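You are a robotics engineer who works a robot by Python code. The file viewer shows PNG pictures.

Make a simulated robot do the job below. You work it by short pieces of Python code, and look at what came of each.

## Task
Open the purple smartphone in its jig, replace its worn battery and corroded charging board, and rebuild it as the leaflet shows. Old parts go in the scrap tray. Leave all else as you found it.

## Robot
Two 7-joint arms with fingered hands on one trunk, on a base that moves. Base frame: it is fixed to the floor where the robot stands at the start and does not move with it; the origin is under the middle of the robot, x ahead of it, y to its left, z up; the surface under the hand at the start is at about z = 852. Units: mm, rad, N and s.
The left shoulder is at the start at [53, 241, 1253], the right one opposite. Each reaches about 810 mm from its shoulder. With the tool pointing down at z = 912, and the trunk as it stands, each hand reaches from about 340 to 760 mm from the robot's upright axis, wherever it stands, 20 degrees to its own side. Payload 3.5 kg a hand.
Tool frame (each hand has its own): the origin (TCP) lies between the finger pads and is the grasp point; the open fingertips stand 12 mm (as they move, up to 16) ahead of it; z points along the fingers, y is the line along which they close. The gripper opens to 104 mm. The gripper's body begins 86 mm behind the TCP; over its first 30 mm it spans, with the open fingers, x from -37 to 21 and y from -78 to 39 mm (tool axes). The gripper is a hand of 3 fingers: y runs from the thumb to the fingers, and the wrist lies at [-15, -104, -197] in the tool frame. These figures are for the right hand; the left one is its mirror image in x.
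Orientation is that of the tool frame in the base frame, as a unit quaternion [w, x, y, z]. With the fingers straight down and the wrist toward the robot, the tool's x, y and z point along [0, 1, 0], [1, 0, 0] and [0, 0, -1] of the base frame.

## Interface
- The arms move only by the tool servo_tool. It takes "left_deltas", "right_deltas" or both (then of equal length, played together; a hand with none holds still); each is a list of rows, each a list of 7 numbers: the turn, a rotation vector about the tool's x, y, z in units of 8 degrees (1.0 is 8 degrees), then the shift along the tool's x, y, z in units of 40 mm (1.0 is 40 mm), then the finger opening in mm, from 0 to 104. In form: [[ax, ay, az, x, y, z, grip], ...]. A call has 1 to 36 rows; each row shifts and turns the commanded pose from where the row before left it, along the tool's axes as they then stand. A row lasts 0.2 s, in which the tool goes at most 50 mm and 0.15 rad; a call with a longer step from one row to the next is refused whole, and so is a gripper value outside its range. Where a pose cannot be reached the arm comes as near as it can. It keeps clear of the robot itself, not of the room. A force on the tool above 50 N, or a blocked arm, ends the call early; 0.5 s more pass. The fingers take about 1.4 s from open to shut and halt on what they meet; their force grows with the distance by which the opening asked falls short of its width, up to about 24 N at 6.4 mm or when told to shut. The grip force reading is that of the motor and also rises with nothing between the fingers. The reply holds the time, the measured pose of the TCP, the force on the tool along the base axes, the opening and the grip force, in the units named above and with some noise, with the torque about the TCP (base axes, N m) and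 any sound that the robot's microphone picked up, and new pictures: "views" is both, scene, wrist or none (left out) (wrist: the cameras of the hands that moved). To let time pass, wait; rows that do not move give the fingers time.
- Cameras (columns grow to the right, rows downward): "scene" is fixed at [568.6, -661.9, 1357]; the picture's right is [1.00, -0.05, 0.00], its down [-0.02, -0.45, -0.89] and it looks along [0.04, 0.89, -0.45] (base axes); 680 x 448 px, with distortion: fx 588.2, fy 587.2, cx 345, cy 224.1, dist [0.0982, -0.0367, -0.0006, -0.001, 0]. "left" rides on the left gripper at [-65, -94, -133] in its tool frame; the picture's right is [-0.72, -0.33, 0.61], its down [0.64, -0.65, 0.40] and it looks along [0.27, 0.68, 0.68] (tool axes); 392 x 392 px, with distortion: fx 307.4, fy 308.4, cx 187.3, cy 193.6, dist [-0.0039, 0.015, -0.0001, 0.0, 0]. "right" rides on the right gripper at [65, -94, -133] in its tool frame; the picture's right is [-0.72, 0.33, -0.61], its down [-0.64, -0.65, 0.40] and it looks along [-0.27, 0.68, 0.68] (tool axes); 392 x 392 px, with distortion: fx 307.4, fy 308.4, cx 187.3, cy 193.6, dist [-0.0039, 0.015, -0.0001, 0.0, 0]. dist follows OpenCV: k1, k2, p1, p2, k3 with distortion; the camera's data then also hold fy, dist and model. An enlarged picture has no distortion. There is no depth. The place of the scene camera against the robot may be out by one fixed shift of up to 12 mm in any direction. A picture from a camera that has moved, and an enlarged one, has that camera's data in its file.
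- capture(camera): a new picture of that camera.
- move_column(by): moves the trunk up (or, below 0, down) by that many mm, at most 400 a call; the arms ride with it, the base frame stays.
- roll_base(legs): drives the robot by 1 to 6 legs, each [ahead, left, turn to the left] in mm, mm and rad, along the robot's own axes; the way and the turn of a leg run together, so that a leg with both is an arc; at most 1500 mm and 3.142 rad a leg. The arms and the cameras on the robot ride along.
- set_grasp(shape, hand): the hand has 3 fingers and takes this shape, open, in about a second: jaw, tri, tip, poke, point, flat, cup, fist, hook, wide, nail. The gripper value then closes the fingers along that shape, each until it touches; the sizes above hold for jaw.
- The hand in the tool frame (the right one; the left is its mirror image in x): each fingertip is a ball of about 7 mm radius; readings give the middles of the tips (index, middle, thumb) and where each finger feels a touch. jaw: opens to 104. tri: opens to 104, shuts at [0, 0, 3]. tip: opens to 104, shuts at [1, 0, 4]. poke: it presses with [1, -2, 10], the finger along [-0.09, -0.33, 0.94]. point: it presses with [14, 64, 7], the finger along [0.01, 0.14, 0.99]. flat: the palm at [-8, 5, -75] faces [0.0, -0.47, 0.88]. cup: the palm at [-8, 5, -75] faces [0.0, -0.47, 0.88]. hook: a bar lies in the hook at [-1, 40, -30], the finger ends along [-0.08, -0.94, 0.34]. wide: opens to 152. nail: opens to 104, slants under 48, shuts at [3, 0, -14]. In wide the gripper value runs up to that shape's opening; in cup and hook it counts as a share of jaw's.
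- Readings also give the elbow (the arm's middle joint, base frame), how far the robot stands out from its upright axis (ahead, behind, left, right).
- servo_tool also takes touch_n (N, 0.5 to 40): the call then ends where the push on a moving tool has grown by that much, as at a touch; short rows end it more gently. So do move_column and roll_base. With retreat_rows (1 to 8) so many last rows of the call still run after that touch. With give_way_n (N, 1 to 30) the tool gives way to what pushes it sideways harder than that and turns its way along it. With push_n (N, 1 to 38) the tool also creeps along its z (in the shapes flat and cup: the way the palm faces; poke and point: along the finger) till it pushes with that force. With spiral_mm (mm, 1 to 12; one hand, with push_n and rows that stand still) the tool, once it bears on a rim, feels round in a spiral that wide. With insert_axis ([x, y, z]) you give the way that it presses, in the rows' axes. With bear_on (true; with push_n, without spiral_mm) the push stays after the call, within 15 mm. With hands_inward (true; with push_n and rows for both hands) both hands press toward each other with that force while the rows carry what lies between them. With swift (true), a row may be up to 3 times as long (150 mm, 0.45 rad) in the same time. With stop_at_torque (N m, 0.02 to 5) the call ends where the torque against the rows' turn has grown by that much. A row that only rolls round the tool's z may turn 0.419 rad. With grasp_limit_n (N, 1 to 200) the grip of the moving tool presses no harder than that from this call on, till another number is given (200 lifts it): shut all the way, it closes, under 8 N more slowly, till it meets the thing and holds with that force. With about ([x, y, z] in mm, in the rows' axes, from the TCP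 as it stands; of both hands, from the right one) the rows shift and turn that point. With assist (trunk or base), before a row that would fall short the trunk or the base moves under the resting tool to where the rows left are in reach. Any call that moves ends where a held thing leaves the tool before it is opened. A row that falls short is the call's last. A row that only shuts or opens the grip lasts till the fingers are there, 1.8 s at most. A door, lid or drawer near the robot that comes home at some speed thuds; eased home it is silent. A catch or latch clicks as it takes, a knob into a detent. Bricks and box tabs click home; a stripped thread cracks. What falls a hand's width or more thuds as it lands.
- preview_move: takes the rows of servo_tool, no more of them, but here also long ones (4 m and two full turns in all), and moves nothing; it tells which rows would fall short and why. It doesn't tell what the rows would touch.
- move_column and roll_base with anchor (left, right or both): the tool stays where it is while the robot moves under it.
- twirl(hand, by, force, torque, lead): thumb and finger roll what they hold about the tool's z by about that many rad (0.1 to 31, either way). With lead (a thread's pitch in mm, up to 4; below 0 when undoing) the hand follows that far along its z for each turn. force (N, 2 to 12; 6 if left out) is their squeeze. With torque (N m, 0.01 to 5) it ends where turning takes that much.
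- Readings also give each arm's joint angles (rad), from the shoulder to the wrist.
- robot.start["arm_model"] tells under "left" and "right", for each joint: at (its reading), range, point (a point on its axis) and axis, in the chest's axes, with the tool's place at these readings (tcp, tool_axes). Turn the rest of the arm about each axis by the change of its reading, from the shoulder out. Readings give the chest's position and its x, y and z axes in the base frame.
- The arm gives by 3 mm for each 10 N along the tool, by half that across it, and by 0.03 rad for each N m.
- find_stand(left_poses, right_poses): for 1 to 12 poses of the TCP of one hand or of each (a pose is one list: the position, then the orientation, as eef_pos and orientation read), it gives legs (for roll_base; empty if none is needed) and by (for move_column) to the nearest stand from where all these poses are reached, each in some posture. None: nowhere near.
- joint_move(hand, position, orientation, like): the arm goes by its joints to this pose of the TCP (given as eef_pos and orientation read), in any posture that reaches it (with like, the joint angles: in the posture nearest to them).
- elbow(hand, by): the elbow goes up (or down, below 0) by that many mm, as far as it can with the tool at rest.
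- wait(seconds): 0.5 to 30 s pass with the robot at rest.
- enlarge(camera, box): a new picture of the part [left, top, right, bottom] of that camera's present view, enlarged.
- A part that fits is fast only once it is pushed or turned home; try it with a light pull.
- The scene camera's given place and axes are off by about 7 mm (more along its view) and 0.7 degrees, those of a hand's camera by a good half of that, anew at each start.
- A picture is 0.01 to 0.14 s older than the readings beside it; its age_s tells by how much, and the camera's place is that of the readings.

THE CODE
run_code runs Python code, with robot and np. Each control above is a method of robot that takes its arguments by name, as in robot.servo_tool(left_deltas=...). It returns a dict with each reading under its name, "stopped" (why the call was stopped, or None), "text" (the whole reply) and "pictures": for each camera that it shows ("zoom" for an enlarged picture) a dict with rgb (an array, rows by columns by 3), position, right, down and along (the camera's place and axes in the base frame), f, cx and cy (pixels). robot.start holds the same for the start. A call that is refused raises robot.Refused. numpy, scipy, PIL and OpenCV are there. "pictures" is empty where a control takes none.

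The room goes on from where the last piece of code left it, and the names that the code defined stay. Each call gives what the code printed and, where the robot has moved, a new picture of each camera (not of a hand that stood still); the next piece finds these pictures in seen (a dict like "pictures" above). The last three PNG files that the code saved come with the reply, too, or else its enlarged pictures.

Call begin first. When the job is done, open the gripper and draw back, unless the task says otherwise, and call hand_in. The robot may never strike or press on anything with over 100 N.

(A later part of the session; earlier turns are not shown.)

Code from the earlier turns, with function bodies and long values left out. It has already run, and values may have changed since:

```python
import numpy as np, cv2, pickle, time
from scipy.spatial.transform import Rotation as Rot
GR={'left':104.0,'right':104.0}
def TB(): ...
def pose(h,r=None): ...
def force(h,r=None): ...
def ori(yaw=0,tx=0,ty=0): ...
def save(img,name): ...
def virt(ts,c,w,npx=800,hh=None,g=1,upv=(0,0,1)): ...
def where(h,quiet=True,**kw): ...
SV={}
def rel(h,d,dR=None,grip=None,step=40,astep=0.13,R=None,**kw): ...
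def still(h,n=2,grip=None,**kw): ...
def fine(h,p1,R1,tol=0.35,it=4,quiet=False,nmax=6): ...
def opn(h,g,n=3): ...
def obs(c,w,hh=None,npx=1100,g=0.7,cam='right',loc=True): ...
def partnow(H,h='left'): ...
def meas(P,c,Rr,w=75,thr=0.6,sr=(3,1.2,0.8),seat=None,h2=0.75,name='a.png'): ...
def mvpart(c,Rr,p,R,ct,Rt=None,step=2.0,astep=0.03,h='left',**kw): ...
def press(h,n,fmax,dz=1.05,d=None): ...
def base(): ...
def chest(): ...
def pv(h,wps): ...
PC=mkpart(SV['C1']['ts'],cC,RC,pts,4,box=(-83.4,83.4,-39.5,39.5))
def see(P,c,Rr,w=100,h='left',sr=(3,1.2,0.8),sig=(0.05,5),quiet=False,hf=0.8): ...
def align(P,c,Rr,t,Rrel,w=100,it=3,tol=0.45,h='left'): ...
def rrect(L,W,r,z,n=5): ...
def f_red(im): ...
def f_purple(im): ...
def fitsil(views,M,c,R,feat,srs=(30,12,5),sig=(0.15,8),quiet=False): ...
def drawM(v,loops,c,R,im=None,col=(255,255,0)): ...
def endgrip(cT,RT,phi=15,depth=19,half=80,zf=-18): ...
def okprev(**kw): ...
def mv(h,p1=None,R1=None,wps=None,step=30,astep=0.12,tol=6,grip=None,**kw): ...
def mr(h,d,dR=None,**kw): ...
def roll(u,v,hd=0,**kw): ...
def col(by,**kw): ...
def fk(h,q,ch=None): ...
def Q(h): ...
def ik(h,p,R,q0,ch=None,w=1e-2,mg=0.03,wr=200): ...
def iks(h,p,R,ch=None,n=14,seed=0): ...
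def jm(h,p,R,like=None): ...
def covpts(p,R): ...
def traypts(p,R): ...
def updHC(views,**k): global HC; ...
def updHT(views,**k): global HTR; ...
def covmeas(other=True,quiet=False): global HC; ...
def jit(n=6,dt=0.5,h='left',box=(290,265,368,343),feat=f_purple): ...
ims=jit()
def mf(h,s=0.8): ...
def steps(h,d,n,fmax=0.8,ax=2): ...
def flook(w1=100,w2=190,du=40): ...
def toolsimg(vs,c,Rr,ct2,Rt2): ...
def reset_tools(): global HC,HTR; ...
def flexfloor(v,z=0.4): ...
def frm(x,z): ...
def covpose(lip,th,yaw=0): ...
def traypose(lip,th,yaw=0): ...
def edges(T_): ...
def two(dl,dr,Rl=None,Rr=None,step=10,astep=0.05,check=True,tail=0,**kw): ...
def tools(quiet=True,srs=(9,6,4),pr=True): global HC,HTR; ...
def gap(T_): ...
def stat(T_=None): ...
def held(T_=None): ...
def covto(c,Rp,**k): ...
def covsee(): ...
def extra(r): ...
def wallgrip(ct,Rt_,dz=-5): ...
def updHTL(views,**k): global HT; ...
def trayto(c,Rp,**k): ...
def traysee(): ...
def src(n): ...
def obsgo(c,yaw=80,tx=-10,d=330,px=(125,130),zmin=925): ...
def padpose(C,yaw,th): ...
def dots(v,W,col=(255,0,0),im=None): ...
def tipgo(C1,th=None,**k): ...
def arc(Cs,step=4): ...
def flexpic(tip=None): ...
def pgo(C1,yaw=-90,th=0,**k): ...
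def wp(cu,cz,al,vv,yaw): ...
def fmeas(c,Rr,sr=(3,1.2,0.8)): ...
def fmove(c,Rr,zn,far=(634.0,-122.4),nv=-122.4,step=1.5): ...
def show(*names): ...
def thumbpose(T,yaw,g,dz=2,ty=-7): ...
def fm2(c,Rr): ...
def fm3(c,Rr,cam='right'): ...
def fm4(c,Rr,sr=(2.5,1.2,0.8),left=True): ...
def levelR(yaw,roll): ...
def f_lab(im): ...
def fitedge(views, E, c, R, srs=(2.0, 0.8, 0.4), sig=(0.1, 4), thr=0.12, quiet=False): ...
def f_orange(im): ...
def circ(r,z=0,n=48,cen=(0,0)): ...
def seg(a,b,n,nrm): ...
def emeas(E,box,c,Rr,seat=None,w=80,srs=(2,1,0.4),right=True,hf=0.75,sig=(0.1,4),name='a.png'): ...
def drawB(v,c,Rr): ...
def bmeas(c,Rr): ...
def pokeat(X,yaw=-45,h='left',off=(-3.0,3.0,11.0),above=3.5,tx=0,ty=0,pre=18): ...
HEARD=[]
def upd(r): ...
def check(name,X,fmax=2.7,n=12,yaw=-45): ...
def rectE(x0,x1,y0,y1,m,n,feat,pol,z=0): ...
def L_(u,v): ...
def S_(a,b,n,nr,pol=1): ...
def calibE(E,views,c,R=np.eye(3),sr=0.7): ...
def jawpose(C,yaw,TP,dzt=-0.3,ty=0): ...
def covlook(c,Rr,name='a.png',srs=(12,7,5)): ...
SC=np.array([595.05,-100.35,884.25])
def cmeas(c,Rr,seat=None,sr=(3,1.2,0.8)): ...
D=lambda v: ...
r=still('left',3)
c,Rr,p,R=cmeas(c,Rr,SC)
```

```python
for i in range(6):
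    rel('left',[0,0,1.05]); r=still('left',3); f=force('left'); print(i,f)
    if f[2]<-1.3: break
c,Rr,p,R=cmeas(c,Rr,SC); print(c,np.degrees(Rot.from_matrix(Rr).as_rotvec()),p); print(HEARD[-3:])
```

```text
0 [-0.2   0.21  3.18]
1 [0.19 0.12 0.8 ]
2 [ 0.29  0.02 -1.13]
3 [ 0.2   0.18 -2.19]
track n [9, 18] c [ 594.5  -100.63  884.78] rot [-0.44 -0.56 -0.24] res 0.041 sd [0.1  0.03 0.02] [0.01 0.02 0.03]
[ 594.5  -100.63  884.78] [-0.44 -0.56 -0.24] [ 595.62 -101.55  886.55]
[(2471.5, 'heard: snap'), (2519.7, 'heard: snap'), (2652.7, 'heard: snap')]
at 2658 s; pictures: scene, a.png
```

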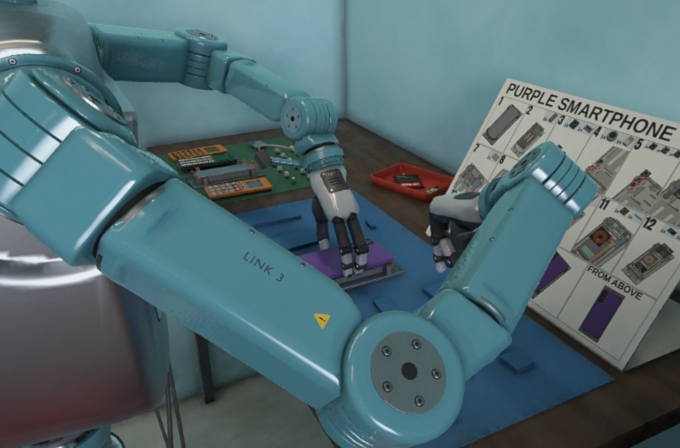

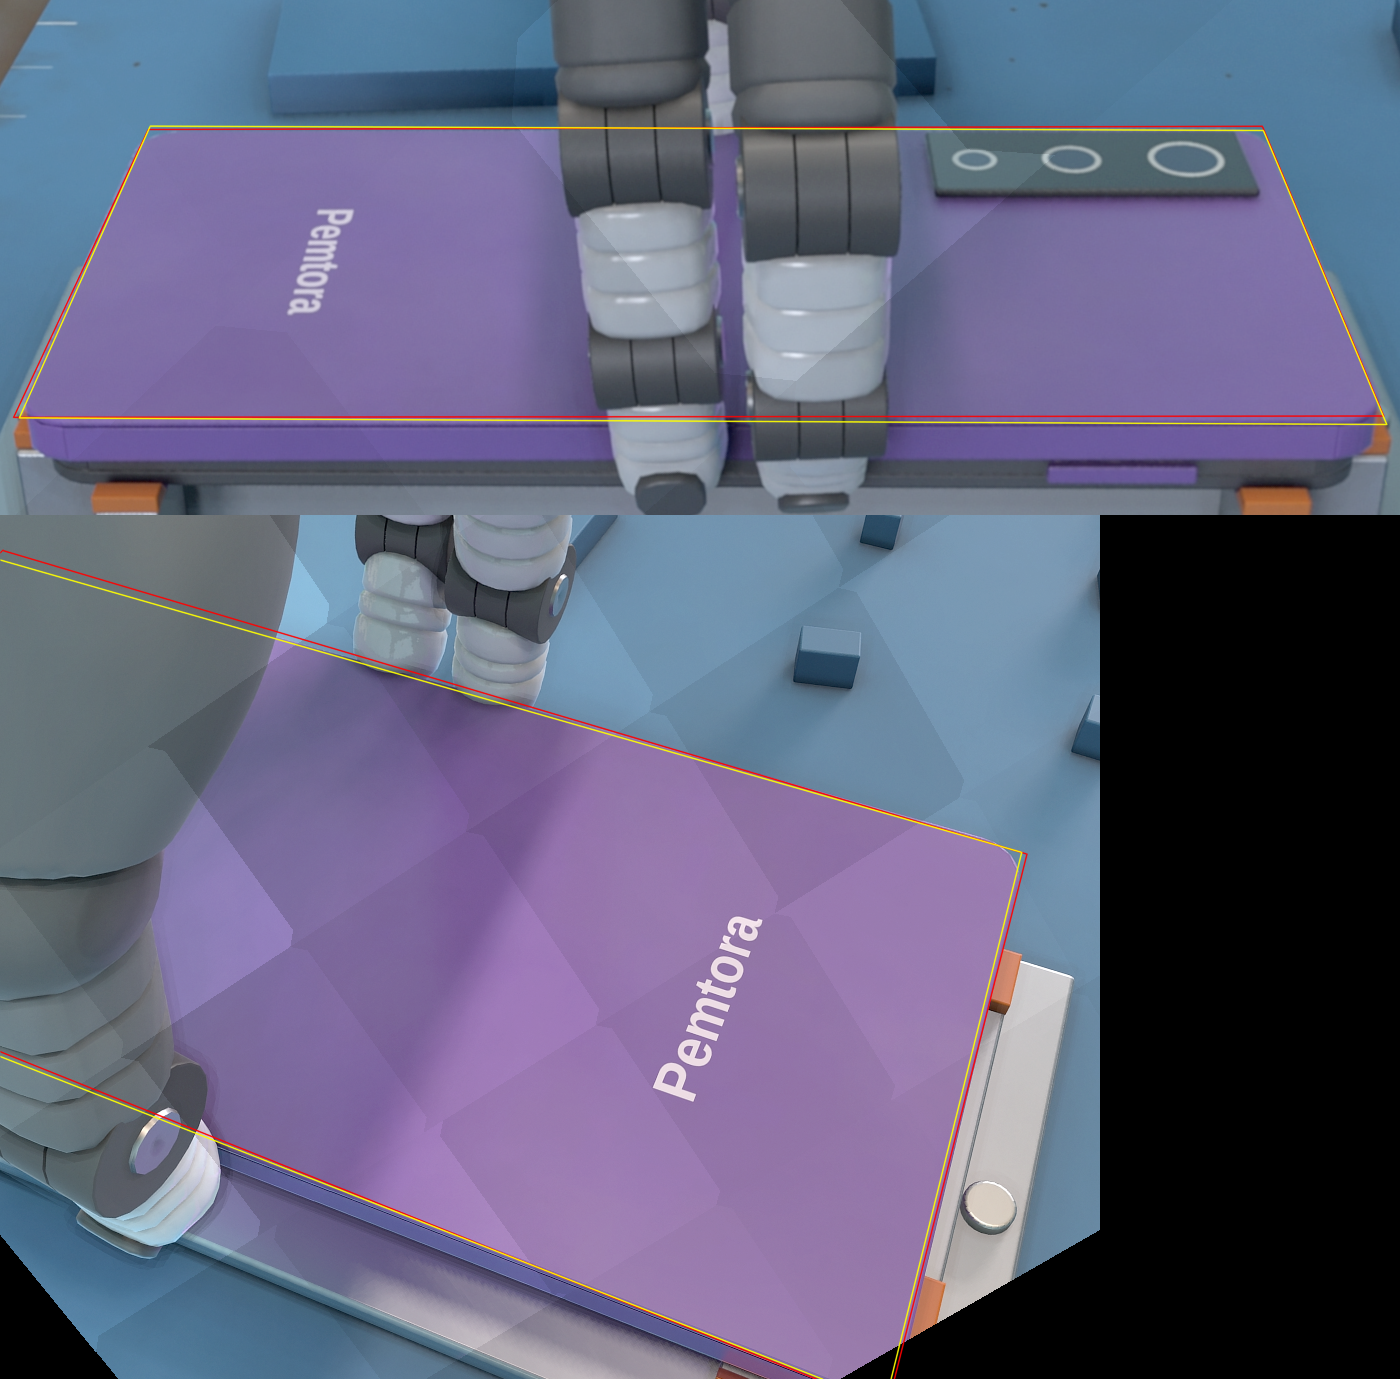

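```python
rel('left',[0,0,-1.3]); r=still('left',3); print(force('left'))
still('left',3,grasp_limit_n=3); print(force('left'))
r=still('left',4,grip=90,grasp_limit_n=3); GR['left']=90; print(force('left'), r['left_finger_gap'], r.get('left_touch'))
r=opn('left',94); GR['left']=94; print(force('left'), r['left_finger_gap'], r.get('left_touch'))
rel('left',[0,0,12],step=4); rel('left',[0,0,25],step=10); r=still('left',2); print(pose('left')[0],force('left'))
c,Rr,p,R=cmeas(c,Rr,SC); print(c,np.degrees(Rot.from_matrix(Rr).as_rotvec()),p); print(HEARD[-3:])
```

```text
[-0.19  0.15 -0.91]
[-0.29  0.22 -0.44]
  !! 2661.5 heard: pop
[-0.02  0.05 -0.02] 90.4 None
[-0.14  0.06  0.42] 96.2 None
[ 597.17 -100.78  923.4 ] [-0.27  0.03 -0.13]
track n [9, 18] c [ 594.48 -100.52  884.8 ] rot [-1.19 -0.33 -0.29] res 0.042 sd [0.1  0.03 0.03] [0.01 0.02 0.03]
[ 594.48 -100.52  884.8 ] [-1.19 -0.33 -0.29] [ 596.09 -101.52  922.84]
[(2519.7, 'heard: snap'), (2652.7, 'heard: snap'), (2661.5, 'heard: pop')]
at 2665 s; pictures: scene, left, a.png
```

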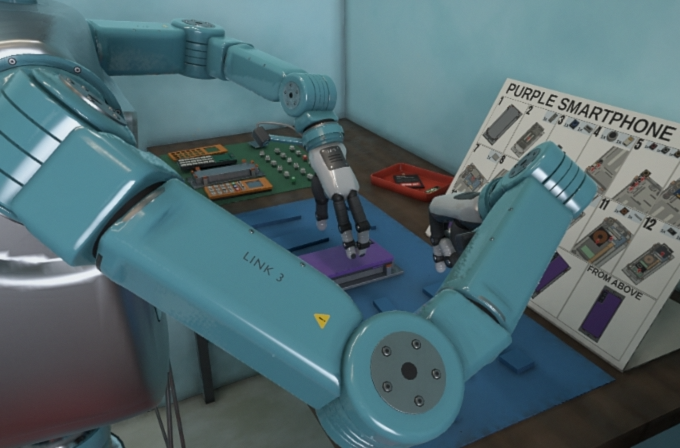

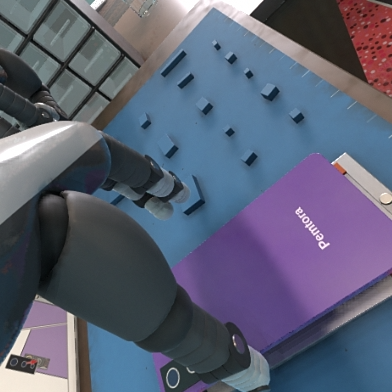

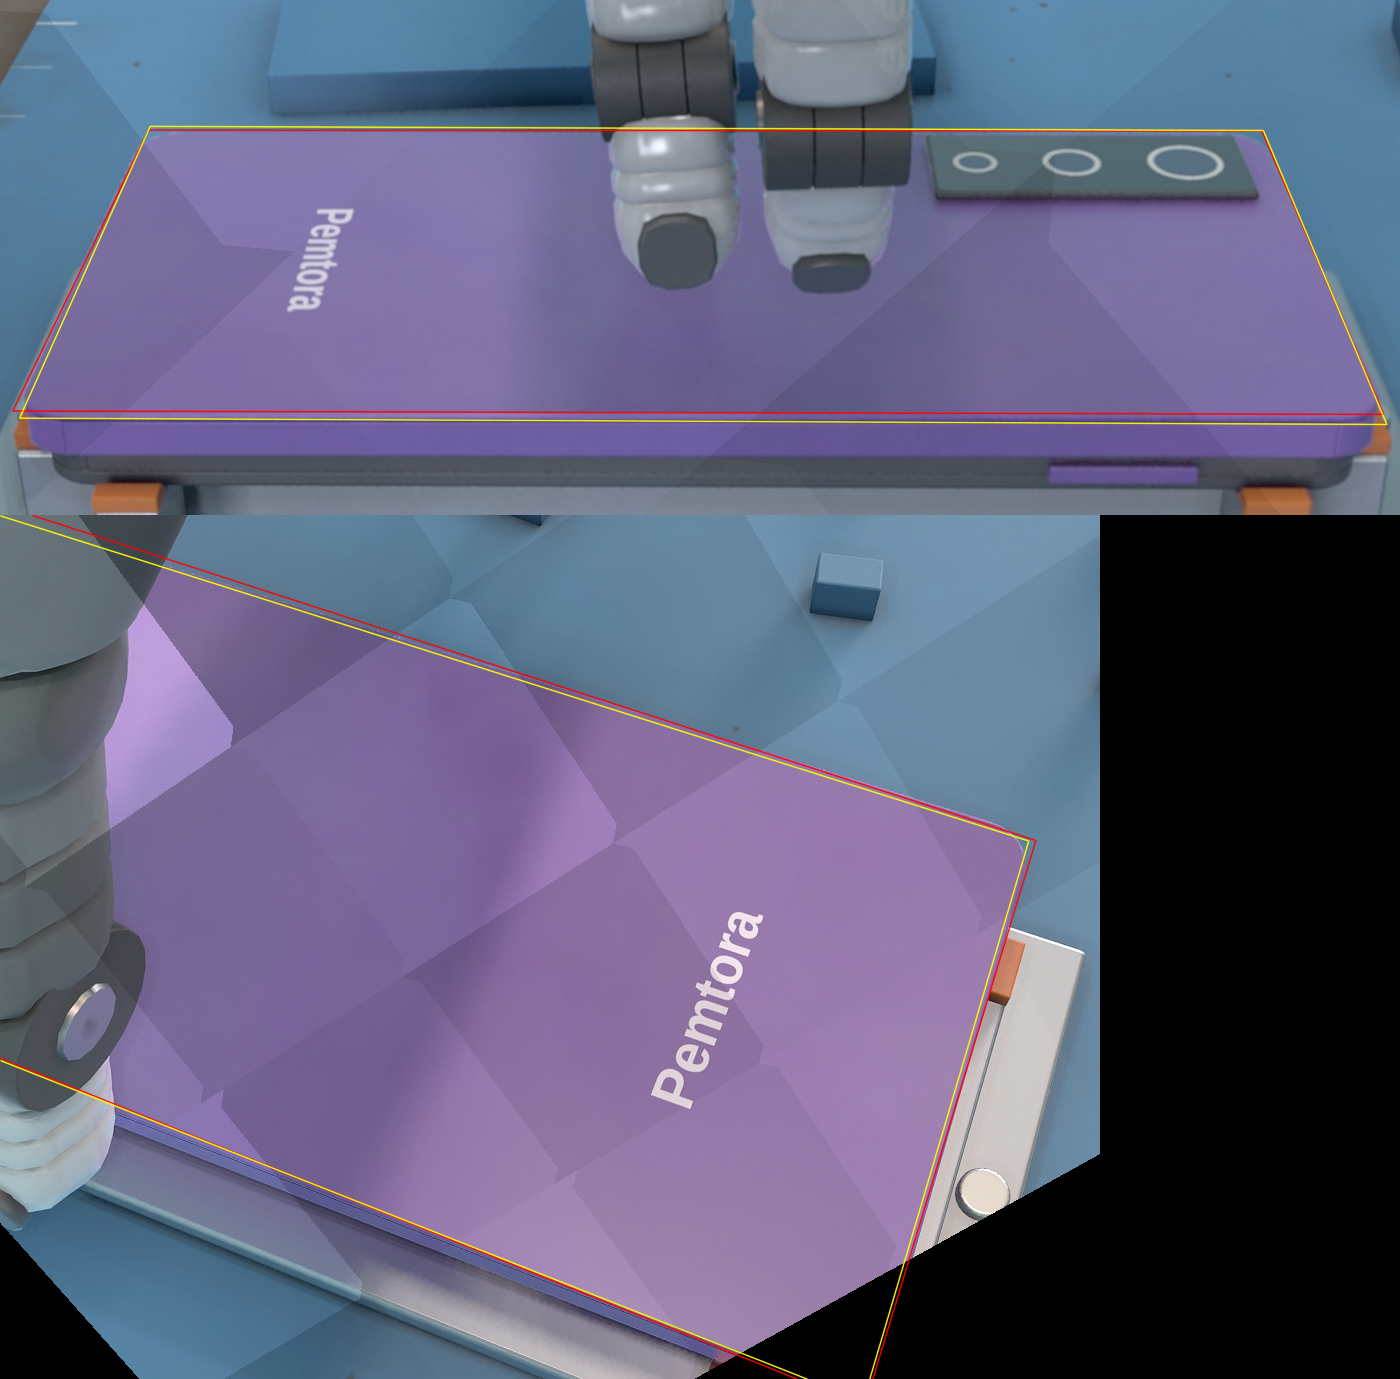

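```python
for n in ['obs','obsgo','look','surv','ortho','track','ori','drawbox']:
    try: show(n)
    except Exception as e: print(n,'ERR',e)
print({k:(v if not hasattr(v,'shape') or v.size<20 else v.shape) for k,v in PC.items() if k not in('ims',)} if isinstance(PC,dict) else PC)
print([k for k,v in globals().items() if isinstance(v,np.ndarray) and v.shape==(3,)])
import os; print(sorted(os.listdir('.'))[:200])
```

```text
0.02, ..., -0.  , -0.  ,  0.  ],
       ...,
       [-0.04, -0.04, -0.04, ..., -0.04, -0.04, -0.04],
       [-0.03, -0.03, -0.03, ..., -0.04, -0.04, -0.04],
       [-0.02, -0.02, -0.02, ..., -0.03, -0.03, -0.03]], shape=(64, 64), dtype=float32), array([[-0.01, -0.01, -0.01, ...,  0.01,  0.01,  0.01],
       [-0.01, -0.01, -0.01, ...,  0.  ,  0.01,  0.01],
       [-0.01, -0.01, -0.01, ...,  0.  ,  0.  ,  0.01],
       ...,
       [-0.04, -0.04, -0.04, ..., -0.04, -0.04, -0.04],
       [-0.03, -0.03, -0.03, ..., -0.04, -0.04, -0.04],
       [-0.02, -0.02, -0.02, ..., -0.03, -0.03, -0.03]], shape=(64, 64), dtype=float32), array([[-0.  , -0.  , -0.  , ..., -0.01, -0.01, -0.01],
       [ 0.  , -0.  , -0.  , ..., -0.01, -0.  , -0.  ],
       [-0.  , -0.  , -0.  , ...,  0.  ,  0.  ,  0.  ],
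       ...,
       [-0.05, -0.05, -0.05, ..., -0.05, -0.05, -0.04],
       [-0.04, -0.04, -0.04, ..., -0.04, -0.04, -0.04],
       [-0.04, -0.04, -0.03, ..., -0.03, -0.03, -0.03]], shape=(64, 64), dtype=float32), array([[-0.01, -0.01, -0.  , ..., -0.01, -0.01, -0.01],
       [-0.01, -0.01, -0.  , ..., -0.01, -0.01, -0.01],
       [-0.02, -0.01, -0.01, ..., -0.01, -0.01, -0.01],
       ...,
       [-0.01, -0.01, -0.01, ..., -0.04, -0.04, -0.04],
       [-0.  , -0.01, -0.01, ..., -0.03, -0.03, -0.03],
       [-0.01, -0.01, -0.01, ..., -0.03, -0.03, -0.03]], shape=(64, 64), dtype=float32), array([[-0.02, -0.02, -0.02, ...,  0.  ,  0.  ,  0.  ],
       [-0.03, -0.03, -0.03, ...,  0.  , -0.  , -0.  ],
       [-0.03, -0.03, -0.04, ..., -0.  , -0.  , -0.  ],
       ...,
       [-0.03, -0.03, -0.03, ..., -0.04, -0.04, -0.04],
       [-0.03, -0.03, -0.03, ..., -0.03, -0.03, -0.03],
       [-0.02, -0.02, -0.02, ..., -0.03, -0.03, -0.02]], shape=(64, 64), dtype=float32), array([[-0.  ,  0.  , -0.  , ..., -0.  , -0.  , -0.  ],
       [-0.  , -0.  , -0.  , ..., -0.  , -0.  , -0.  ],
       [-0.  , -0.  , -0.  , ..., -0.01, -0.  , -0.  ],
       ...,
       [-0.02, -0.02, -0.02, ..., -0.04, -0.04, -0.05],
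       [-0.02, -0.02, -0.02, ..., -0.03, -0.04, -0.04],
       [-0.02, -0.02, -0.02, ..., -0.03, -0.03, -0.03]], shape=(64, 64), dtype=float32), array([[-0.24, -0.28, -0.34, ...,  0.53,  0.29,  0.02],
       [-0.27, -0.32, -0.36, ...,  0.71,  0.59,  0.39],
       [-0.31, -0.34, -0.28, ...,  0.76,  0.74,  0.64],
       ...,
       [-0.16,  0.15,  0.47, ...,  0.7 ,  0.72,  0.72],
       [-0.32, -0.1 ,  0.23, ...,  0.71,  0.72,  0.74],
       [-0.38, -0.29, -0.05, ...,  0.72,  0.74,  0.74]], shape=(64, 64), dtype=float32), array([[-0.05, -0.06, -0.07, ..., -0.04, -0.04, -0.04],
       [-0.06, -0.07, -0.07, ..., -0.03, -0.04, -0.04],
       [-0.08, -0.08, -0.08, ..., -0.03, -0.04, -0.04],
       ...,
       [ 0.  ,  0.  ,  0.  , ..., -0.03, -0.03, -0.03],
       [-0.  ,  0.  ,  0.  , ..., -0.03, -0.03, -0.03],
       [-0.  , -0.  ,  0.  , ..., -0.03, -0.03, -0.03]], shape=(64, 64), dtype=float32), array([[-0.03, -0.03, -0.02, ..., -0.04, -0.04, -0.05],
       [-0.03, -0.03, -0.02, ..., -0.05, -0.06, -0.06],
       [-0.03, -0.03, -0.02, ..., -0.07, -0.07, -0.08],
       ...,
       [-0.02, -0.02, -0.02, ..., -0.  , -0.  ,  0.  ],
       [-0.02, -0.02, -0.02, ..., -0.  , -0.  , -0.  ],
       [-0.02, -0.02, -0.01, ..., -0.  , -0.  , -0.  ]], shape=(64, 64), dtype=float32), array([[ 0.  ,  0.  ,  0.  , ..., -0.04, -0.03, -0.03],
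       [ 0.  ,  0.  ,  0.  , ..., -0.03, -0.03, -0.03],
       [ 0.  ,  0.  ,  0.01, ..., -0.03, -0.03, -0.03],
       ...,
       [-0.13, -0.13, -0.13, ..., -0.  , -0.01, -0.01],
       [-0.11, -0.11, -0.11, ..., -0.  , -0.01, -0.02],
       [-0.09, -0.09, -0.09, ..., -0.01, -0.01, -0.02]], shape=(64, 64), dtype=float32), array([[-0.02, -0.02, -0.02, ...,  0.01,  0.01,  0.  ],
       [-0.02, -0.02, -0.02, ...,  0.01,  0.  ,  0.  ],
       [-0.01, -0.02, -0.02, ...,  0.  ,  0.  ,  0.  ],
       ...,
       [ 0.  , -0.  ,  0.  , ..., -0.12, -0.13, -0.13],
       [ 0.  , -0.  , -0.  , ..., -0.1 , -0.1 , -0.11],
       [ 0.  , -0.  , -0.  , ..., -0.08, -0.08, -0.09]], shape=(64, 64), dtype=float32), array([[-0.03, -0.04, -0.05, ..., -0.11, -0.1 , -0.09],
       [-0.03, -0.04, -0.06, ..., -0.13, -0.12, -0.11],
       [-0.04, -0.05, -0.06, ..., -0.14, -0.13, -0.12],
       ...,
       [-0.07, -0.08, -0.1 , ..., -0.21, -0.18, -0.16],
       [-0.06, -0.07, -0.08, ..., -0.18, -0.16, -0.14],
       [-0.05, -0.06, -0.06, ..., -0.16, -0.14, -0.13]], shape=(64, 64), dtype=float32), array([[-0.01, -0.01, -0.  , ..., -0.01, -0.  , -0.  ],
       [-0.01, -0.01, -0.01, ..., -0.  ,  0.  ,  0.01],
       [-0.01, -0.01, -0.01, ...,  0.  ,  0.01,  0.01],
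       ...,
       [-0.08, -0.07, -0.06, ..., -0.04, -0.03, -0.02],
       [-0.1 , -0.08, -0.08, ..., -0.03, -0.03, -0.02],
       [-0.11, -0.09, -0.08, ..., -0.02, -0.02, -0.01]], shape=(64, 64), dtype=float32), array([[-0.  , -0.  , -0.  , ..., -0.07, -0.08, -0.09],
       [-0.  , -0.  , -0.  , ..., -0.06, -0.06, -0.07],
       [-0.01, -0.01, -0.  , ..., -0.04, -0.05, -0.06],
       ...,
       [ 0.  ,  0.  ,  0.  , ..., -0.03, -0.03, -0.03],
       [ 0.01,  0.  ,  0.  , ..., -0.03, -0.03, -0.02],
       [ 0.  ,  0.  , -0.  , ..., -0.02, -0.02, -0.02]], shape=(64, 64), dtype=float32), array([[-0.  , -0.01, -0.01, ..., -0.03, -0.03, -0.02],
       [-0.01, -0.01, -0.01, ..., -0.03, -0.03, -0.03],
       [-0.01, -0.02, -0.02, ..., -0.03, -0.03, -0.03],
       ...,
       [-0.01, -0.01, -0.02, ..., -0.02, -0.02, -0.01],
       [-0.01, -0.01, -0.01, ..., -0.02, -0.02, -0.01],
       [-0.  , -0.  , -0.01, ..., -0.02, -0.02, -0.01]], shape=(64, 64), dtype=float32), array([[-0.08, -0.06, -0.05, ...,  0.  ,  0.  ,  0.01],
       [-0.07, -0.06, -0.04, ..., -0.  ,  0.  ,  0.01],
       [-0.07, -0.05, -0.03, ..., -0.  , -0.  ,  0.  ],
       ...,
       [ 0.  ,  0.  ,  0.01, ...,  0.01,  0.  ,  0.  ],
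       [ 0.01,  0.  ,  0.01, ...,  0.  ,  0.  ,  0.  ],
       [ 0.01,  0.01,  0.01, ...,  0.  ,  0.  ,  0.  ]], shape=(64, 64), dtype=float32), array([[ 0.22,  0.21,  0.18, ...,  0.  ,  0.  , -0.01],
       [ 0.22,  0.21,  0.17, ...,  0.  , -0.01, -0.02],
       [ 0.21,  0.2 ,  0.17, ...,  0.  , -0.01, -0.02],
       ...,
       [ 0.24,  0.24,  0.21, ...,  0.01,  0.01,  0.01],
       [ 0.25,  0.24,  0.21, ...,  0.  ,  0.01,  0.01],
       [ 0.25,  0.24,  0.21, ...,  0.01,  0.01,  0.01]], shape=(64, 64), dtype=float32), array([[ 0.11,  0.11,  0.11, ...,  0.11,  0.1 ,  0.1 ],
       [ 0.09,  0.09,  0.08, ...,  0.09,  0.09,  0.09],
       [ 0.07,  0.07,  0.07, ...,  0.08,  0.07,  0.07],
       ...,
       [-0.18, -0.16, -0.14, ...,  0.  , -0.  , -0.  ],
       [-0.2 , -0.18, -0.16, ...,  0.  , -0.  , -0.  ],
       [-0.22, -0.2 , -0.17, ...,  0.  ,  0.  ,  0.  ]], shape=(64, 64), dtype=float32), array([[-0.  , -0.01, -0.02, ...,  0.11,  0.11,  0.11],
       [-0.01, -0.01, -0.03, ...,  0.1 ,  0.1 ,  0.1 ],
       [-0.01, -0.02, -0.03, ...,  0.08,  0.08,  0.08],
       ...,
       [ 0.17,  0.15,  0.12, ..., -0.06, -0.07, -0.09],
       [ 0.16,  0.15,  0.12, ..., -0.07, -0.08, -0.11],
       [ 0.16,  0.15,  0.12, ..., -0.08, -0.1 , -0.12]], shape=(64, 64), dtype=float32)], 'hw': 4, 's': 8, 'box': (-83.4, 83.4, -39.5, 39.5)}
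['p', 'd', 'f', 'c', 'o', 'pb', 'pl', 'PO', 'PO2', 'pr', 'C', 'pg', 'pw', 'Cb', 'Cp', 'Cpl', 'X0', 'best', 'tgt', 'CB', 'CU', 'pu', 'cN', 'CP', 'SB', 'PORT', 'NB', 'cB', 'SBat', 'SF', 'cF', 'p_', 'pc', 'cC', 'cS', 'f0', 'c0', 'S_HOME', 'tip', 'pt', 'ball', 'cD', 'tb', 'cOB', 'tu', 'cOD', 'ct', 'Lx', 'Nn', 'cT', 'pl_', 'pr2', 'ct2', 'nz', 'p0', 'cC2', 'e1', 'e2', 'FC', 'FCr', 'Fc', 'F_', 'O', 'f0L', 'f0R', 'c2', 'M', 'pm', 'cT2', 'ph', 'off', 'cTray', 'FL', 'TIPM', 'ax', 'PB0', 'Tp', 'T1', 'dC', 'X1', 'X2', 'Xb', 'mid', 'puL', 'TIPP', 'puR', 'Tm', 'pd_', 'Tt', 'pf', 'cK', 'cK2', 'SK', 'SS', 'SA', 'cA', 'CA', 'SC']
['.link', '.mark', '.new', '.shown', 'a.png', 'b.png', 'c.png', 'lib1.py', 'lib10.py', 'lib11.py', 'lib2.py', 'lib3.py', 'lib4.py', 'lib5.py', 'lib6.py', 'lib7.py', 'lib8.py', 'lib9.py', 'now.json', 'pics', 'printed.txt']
at 2665 s; pictures: none, as the robot has not moved
```

```python
for n in ['obs','obsgo','look','surv','ortho','ori']:
    try: show(n)
    except Exception as e: print(n,'ERR',e)
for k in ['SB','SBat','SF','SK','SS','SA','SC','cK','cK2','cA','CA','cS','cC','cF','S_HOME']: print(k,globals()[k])
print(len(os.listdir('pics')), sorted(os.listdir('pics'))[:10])
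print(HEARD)
```

```text
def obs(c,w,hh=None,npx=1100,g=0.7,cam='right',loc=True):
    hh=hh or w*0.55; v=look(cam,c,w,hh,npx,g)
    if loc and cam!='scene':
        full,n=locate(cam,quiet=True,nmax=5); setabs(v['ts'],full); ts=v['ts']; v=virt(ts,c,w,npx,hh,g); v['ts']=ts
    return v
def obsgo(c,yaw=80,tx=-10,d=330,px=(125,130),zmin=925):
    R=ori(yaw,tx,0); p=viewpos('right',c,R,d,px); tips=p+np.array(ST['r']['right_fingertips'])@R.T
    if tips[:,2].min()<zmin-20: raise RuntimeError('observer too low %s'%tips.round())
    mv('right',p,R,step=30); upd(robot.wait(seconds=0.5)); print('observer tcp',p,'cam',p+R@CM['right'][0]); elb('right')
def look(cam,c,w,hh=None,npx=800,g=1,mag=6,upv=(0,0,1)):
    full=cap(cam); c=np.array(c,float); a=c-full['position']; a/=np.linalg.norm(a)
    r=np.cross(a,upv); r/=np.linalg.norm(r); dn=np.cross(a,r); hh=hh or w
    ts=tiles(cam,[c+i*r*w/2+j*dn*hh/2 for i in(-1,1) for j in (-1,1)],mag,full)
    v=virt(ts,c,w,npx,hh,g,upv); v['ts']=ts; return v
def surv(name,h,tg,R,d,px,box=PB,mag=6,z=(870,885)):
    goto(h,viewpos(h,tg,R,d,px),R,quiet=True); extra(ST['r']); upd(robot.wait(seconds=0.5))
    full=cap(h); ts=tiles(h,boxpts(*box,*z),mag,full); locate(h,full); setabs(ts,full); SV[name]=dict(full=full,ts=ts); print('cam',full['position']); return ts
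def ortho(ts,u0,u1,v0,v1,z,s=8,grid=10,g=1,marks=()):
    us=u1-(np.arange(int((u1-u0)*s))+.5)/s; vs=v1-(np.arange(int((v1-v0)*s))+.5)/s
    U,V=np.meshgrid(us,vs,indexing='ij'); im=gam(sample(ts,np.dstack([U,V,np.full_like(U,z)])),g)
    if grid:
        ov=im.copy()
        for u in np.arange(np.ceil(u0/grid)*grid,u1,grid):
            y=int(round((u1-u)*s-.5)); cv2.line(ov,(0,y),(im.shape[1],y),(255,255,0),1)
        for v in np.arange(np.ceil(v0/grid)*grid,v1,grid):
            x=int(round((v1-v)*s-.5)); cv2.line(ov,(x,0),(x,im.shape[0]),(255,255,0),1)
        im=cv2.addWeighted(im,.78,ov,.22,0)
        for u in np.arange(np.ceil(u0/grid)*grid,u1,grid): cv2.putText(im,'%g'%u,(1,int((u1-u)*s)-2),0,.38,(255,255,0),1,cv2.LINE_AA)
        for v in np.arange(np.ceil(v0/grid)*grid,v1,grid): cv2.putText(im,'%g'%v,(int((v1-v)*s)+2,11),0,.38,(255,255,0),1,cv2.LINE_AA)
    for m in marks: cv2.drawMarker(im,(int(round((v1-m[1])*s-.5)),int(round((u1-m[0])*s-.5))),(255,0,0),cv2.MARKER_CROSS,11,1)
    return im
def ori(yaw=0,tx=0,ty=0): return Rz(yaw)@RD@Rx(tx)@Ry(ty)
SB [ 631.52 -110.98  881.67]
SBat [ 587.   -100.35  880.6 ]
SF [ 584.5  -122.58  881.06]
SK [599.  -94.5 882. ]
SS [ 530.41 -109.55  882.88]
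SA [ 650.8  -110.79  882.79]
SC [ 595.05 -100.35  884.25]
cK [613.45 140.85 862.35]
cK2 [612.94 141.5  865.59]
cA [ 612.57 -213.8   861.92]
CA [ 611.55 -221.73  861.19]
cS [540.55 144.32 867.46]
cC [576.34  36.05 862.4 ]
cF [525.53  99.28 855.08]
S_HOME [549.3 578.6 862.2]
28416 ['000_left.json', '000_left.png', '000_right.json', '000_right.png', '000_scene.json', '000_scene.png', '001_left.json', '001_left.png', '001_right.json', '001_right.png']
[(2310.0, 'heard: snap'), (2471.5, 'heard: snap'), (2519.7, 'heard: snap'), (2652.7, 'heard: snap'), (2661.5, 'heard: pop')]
at 2665 s; pictures: none, as the robot has not moved
```

```python
a=obs([672,-139,880],34,22,npx=900); b=obs([518,-139,880],34,22,npx=900)
print(a['position'] if 'position' in a else a.keys())
save(np.vstack([a['rgb'],b['rgb']]),'a.png')
```

```text
[ 596.9  -390.13 1050.96]
at 2665 s; pictures: a.png
```

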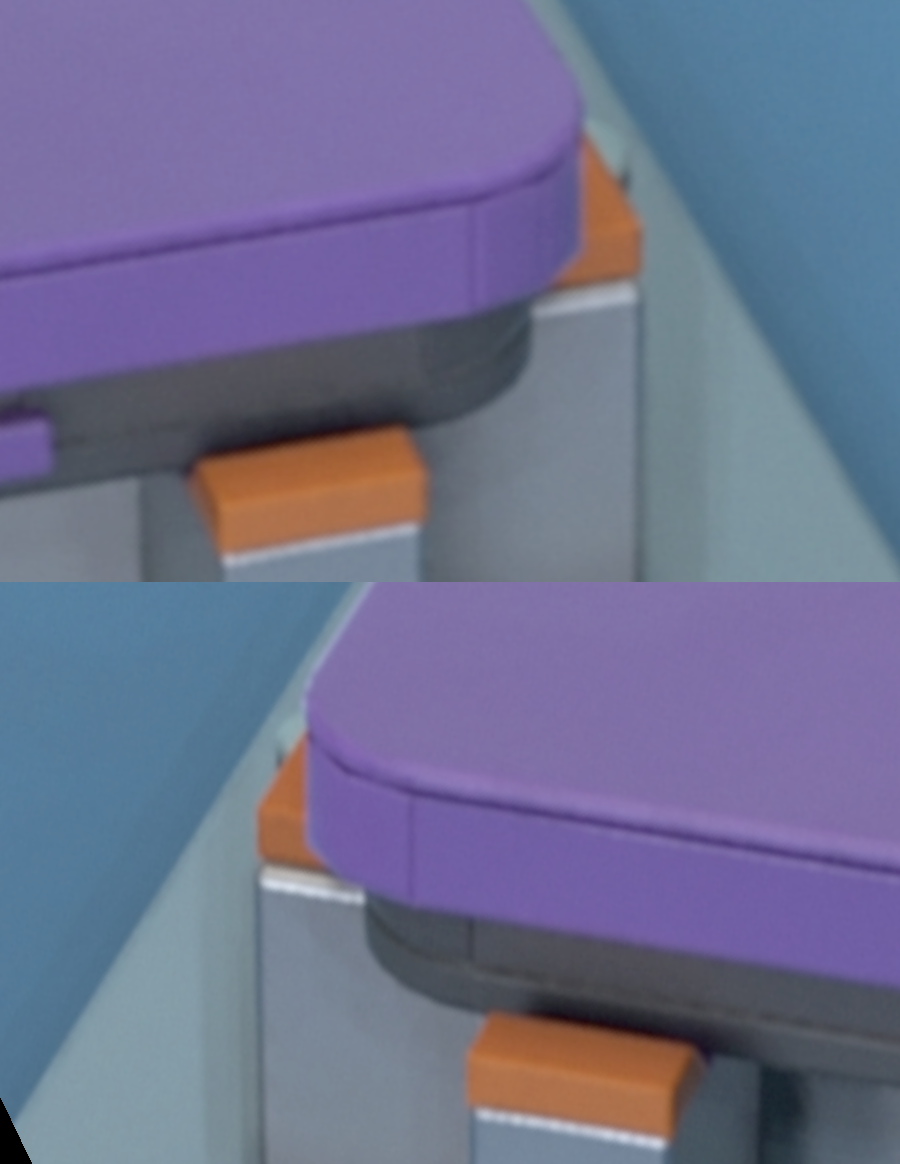

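```python
mr('left',[0,0,15]); upd(robot.set_grasp(shape='poke',hand='left')); GR['left']=104
def tp(X,fmax=1.0,n=10,yaw=-45,meas=True):
    global c,Rr
    R=ori(yaw); p=np.array(X,float)-R@np.array([-4.6,3.6,11.0]); p0=pose('left')[0]
    mv('left',[p[0],p[1],max(p[2]+8,p0[2])],R,step=20); fine('left',p+[0,0,3.5],R,it=2,tol=0.7,quiet=True,nmax=4)
    for i in range(n):
        rel('left',[0,0,-1.05]); r=still('left',3); f=force('left')
        if f[2]>fmax: break
    q,R,_=where('left',nmax=3); t=(r.get('left_touch') or [None])[0]
    print('F',f,'at',None if t is None else np.round(q+R@np.array(t),1))
    if meas: cm()
def cm():
    global c,Rr
    c,Rr,p,R=cmeas(c,Rr,SC)
    print('corners dz FL,FR,NL,NR',[round((c+Rr@[a,b,0])[2]-SC[2],2) for a,b in [(83,39),(83,-39),(-83,39),(-83,-39)]])
tp([666,-128,885.6],0.9)
```

```text
F [-0.06  0.05  1.38] at [ 664.5 -127.5  884.7]
track n [0, 18] c [ 594.63 -101.31  885.23] rot [-1.24 -0.07  0.15] res 0.014 sd [0.11 0.06 0.1 ] [0.04 0.15 0.09]
corners dz FL,FR,NL,NR [np.float64(0.24), np.float64(1.93), np.float64(0.03), np.float64(1.72)]
at 2677 s; pictures: scene, left, a.png
```

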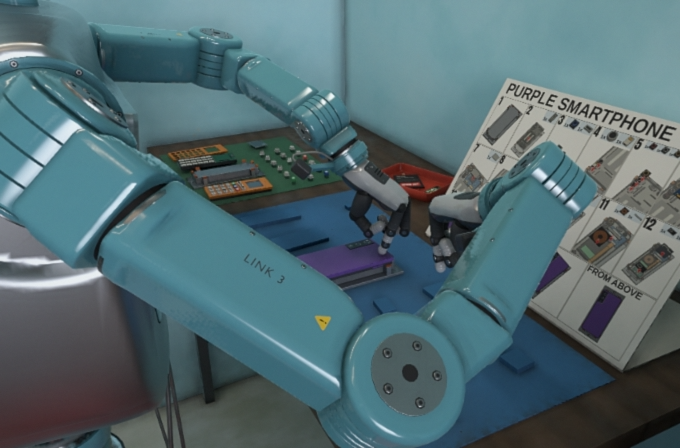

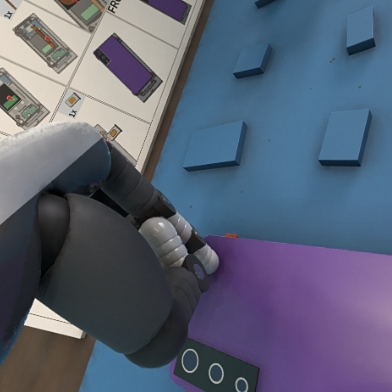

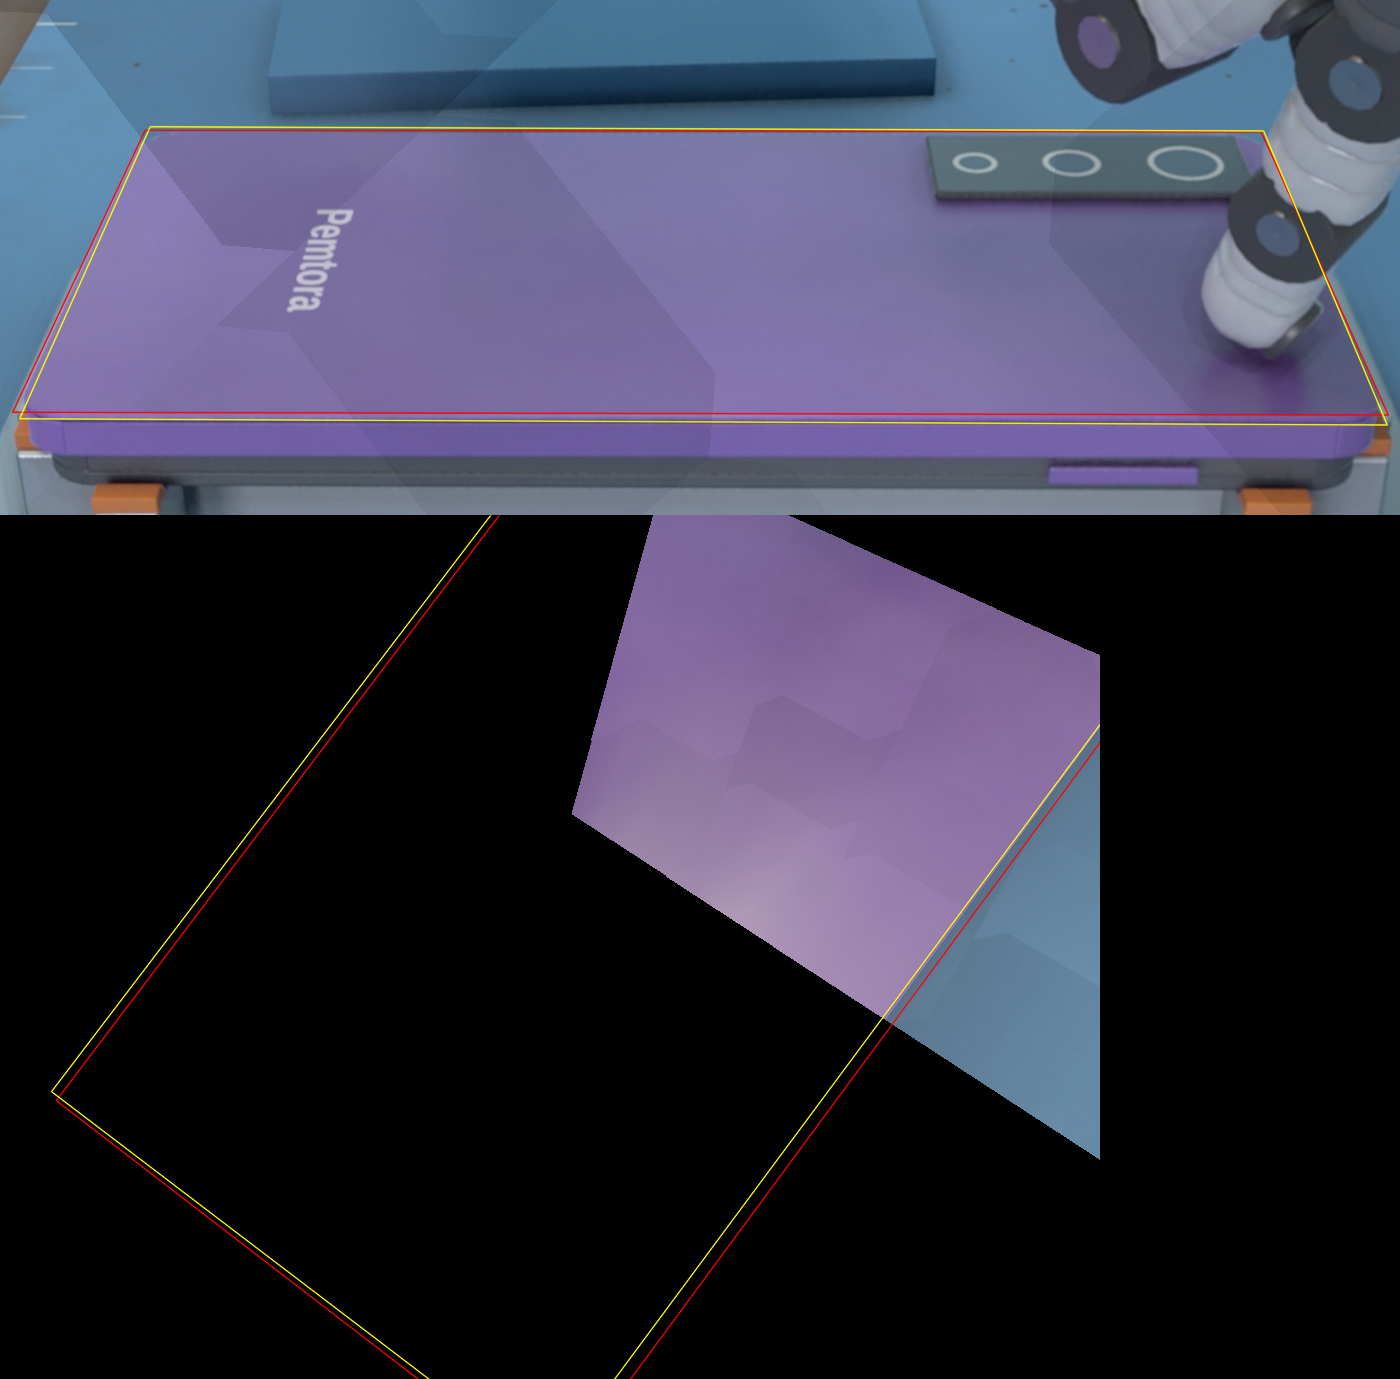

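```python
rel('left',[0,0,3],step=1.5); rel('left',[0,0,14],step=4)
for k,v in SV.items(): print(k, np.round(v['full']['position']), len(v['ts']))
show('sample'); show('virt'); show('track')
import inspect
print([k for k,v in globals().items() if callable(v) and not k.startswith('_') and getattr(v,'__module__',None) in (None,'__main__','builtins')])
```

```text
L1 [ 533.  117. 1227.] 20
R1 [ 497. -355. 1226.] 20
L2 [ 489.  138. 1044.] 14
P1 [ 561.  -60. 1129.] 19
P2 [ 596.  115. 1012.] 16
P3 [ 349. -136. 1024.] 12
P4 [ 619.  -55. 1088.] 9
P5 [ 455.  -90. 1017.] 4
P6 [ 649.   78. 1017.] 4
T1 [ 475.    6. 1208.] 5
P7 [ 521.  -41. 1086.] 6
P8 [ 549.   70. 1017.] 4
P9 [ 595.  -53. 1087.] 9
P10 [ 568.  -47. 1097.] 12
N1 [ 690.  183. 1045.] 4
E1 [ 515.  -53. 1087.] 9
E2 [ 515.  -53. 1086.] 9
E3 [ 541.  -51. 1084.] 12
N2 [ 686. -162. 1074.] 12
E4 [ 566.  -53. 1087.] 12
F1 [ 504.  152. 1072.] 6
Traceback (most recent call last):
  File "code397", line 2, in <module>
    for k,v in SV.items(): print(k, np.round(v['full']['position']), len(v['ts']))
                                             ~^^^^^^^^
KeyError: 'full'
at 2679 s; pictures: scene, left
```

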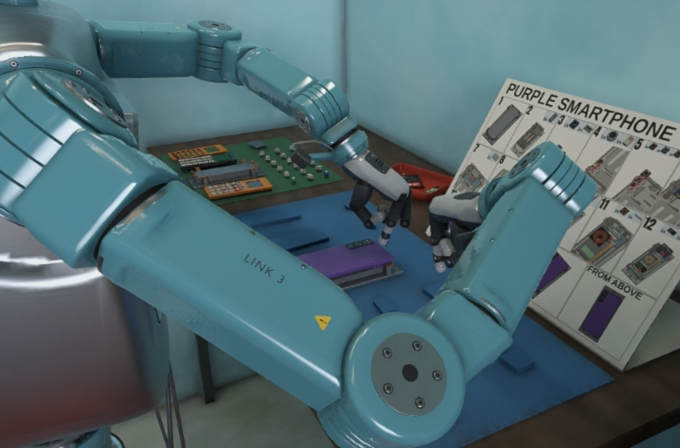

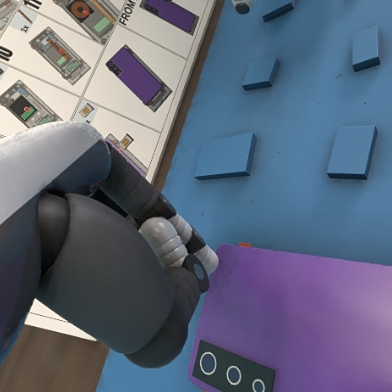

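```python
for k,v in SV.items(): print(k, np.round(v['ts'][0]['position']), len(v['ts']))
show('sample'); show('virt'); show('track')
ims=[virt(SV[k]['ts'],np.array([595,-100,880.]),200,700,110,0.7)['rgb'] for k in ['L1','R1','L2','P1','P2','P3']]
save(np.vstack([np.hstack(ims[i:i+2]) for i in (0,2,4)]),'a.png')
```

```text
L1 [ 533.  117. 1227.] 20
R1 [ 497. -355. 1226.] 20
L2 [ 489.  138. 1044.] 14
P1 [ 561.  -60. 1129.] 19
P2 [ 596.  115. 1012.] 16
P3 [ 349. -136. 1024.] 12
P4 [ 619.  -55. 1088.] 9
P5 [ 455.  -90. 1017.] 4
P6 [ 649.   78. 1017.] 4
T1 [ 475.    6. 1208.] 5
P7 [ 521.  -41. 1086.] 6
P8 [ 549.   70. 1017.] 4
P9 [ 595.  -53. 1087.] 9
P10 [ 568.  -47. 1097.] 12
N1 [ 690.  183. 1045.] 4
E1 [ 515.  -53. 1087.] 9
E2 [ 515.  -53. 1086.] 9
E3 [ 541.  -51. 1084.] 12
N2 [ 686. -162. 1074.] 12
E4 [ 566.  -53. 1087.] 12
F1 [ 504.  152. 1072.] 6
Traceback (most recent call last):
  File "code398", line 1, in <module>
    for k,v in SV.items(): print(k, np.round(v['ts'][0]['position']), len(v['ts']))
                                             ~^^^^^^
KeyError: 'ts'
at 2679 s; pictures: none, as the robot has not moved
```

```python
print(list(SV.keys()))
show('sample'); show('virt'); show('track')
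ims=[virt(SV[k]['ts'],np.array([595,-100,880.]),200,700,110,0.7)['rgb'] for k in ['L1','R1','L2','P1','P2','P3']]
save(np.vstack([np.hstack(ims[i:i+2]) for i in (0,2,4)]),'a.png')
```

```text
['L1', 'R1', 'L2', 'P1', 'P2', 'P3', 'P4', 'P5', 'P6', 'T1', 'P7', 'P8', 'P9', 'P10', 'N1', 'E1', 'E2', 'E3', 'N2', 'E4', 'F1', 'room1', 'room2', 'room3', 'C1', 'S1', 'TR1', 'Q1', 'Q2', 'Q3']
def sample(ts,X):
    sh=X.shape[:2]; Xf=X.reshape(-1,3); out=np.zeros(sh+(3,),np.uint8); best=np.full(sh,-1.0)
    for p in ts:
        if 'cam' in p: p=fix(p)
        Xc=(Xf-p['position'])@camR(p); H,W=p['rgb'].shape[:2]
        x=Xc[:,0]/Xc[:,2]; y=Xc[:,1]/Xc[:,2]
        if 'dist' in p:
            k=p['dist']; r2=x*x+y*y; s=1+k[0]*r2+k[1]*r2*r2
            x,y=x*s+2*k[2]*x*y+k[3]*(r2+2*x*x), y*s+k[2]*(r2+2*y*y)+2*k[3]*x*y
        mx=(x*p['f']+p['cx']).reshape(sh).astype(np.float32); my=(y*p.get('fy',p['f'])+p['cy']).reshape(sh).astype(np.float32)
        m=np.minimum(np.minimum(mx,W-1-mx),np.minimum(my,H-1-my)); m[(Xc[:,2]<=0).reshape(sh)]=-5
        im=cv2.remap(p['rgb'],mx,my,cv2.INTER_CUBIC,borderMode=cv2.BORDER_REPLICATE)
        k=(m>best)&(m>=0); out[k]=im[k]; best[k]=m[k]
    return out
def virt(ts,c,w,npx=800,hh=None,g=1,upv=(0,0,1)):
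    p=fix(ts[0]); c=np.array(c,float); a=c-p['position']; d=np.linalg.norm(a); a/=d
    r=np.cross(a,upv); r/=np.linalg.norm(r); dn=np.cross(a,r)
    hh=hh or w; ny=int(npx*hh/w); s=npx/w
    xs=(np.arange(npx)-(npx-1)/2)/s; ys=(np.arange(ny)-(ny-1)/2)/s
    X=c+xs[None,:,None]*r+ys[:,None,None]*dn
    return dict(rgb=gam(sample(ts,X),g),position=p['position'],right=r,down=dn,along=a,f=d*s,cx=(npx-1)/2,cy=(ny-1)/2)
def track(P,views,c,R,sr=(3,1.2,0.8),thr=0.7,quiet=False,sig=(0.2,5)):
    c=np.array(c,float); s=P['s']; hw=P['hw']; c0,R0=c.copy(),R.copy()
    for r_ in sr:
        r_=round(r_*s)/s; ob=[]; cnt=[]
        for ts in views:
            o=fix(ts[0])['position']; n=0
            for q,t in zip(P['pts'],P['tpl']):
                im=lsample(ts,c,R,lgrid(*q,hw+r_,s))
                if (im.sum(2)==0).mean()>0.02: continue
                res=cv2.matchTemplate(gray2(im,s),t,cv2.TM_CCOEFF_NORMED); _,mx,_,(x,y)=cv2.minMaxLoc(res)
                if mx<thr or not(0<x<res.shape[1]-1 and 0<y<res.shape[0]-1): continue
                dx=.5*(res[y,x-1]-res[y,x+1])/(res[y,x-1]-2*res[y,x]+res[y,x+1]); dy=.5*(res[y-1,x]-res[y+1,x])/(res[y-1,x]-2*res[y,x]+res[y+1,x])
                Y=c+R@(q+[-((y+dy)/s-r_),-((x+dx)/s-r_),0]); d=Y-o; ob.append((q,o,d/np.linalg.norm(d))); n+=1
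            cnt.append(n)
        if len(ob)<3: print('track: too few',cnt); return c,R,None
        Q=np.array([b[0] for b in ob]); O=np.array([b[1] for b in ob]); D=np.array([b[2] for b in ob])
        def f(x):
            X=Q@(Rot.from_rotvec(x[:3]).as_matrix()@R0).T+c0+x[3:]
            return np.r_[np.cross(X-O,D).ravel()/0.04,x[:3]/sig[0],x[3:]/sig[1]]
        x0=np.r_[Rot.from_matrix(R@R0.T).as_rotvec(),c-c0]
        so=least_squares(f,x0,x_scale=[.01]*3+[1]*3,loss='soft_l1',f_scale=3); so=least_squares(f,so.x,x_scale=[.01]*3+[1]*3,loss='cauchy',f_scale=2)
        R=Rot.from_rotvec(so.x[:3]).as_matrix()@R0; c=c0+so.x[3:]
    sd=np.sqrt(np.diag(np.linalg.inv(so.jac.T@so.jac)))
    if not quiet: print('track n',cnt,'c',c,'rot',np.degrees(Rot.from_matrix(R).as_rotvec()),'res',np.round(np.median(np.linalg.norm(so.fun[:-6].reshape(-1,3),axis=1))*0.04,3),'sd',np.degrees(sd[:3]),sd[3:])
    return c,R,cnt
at 2679 s; pictures: a.png
```

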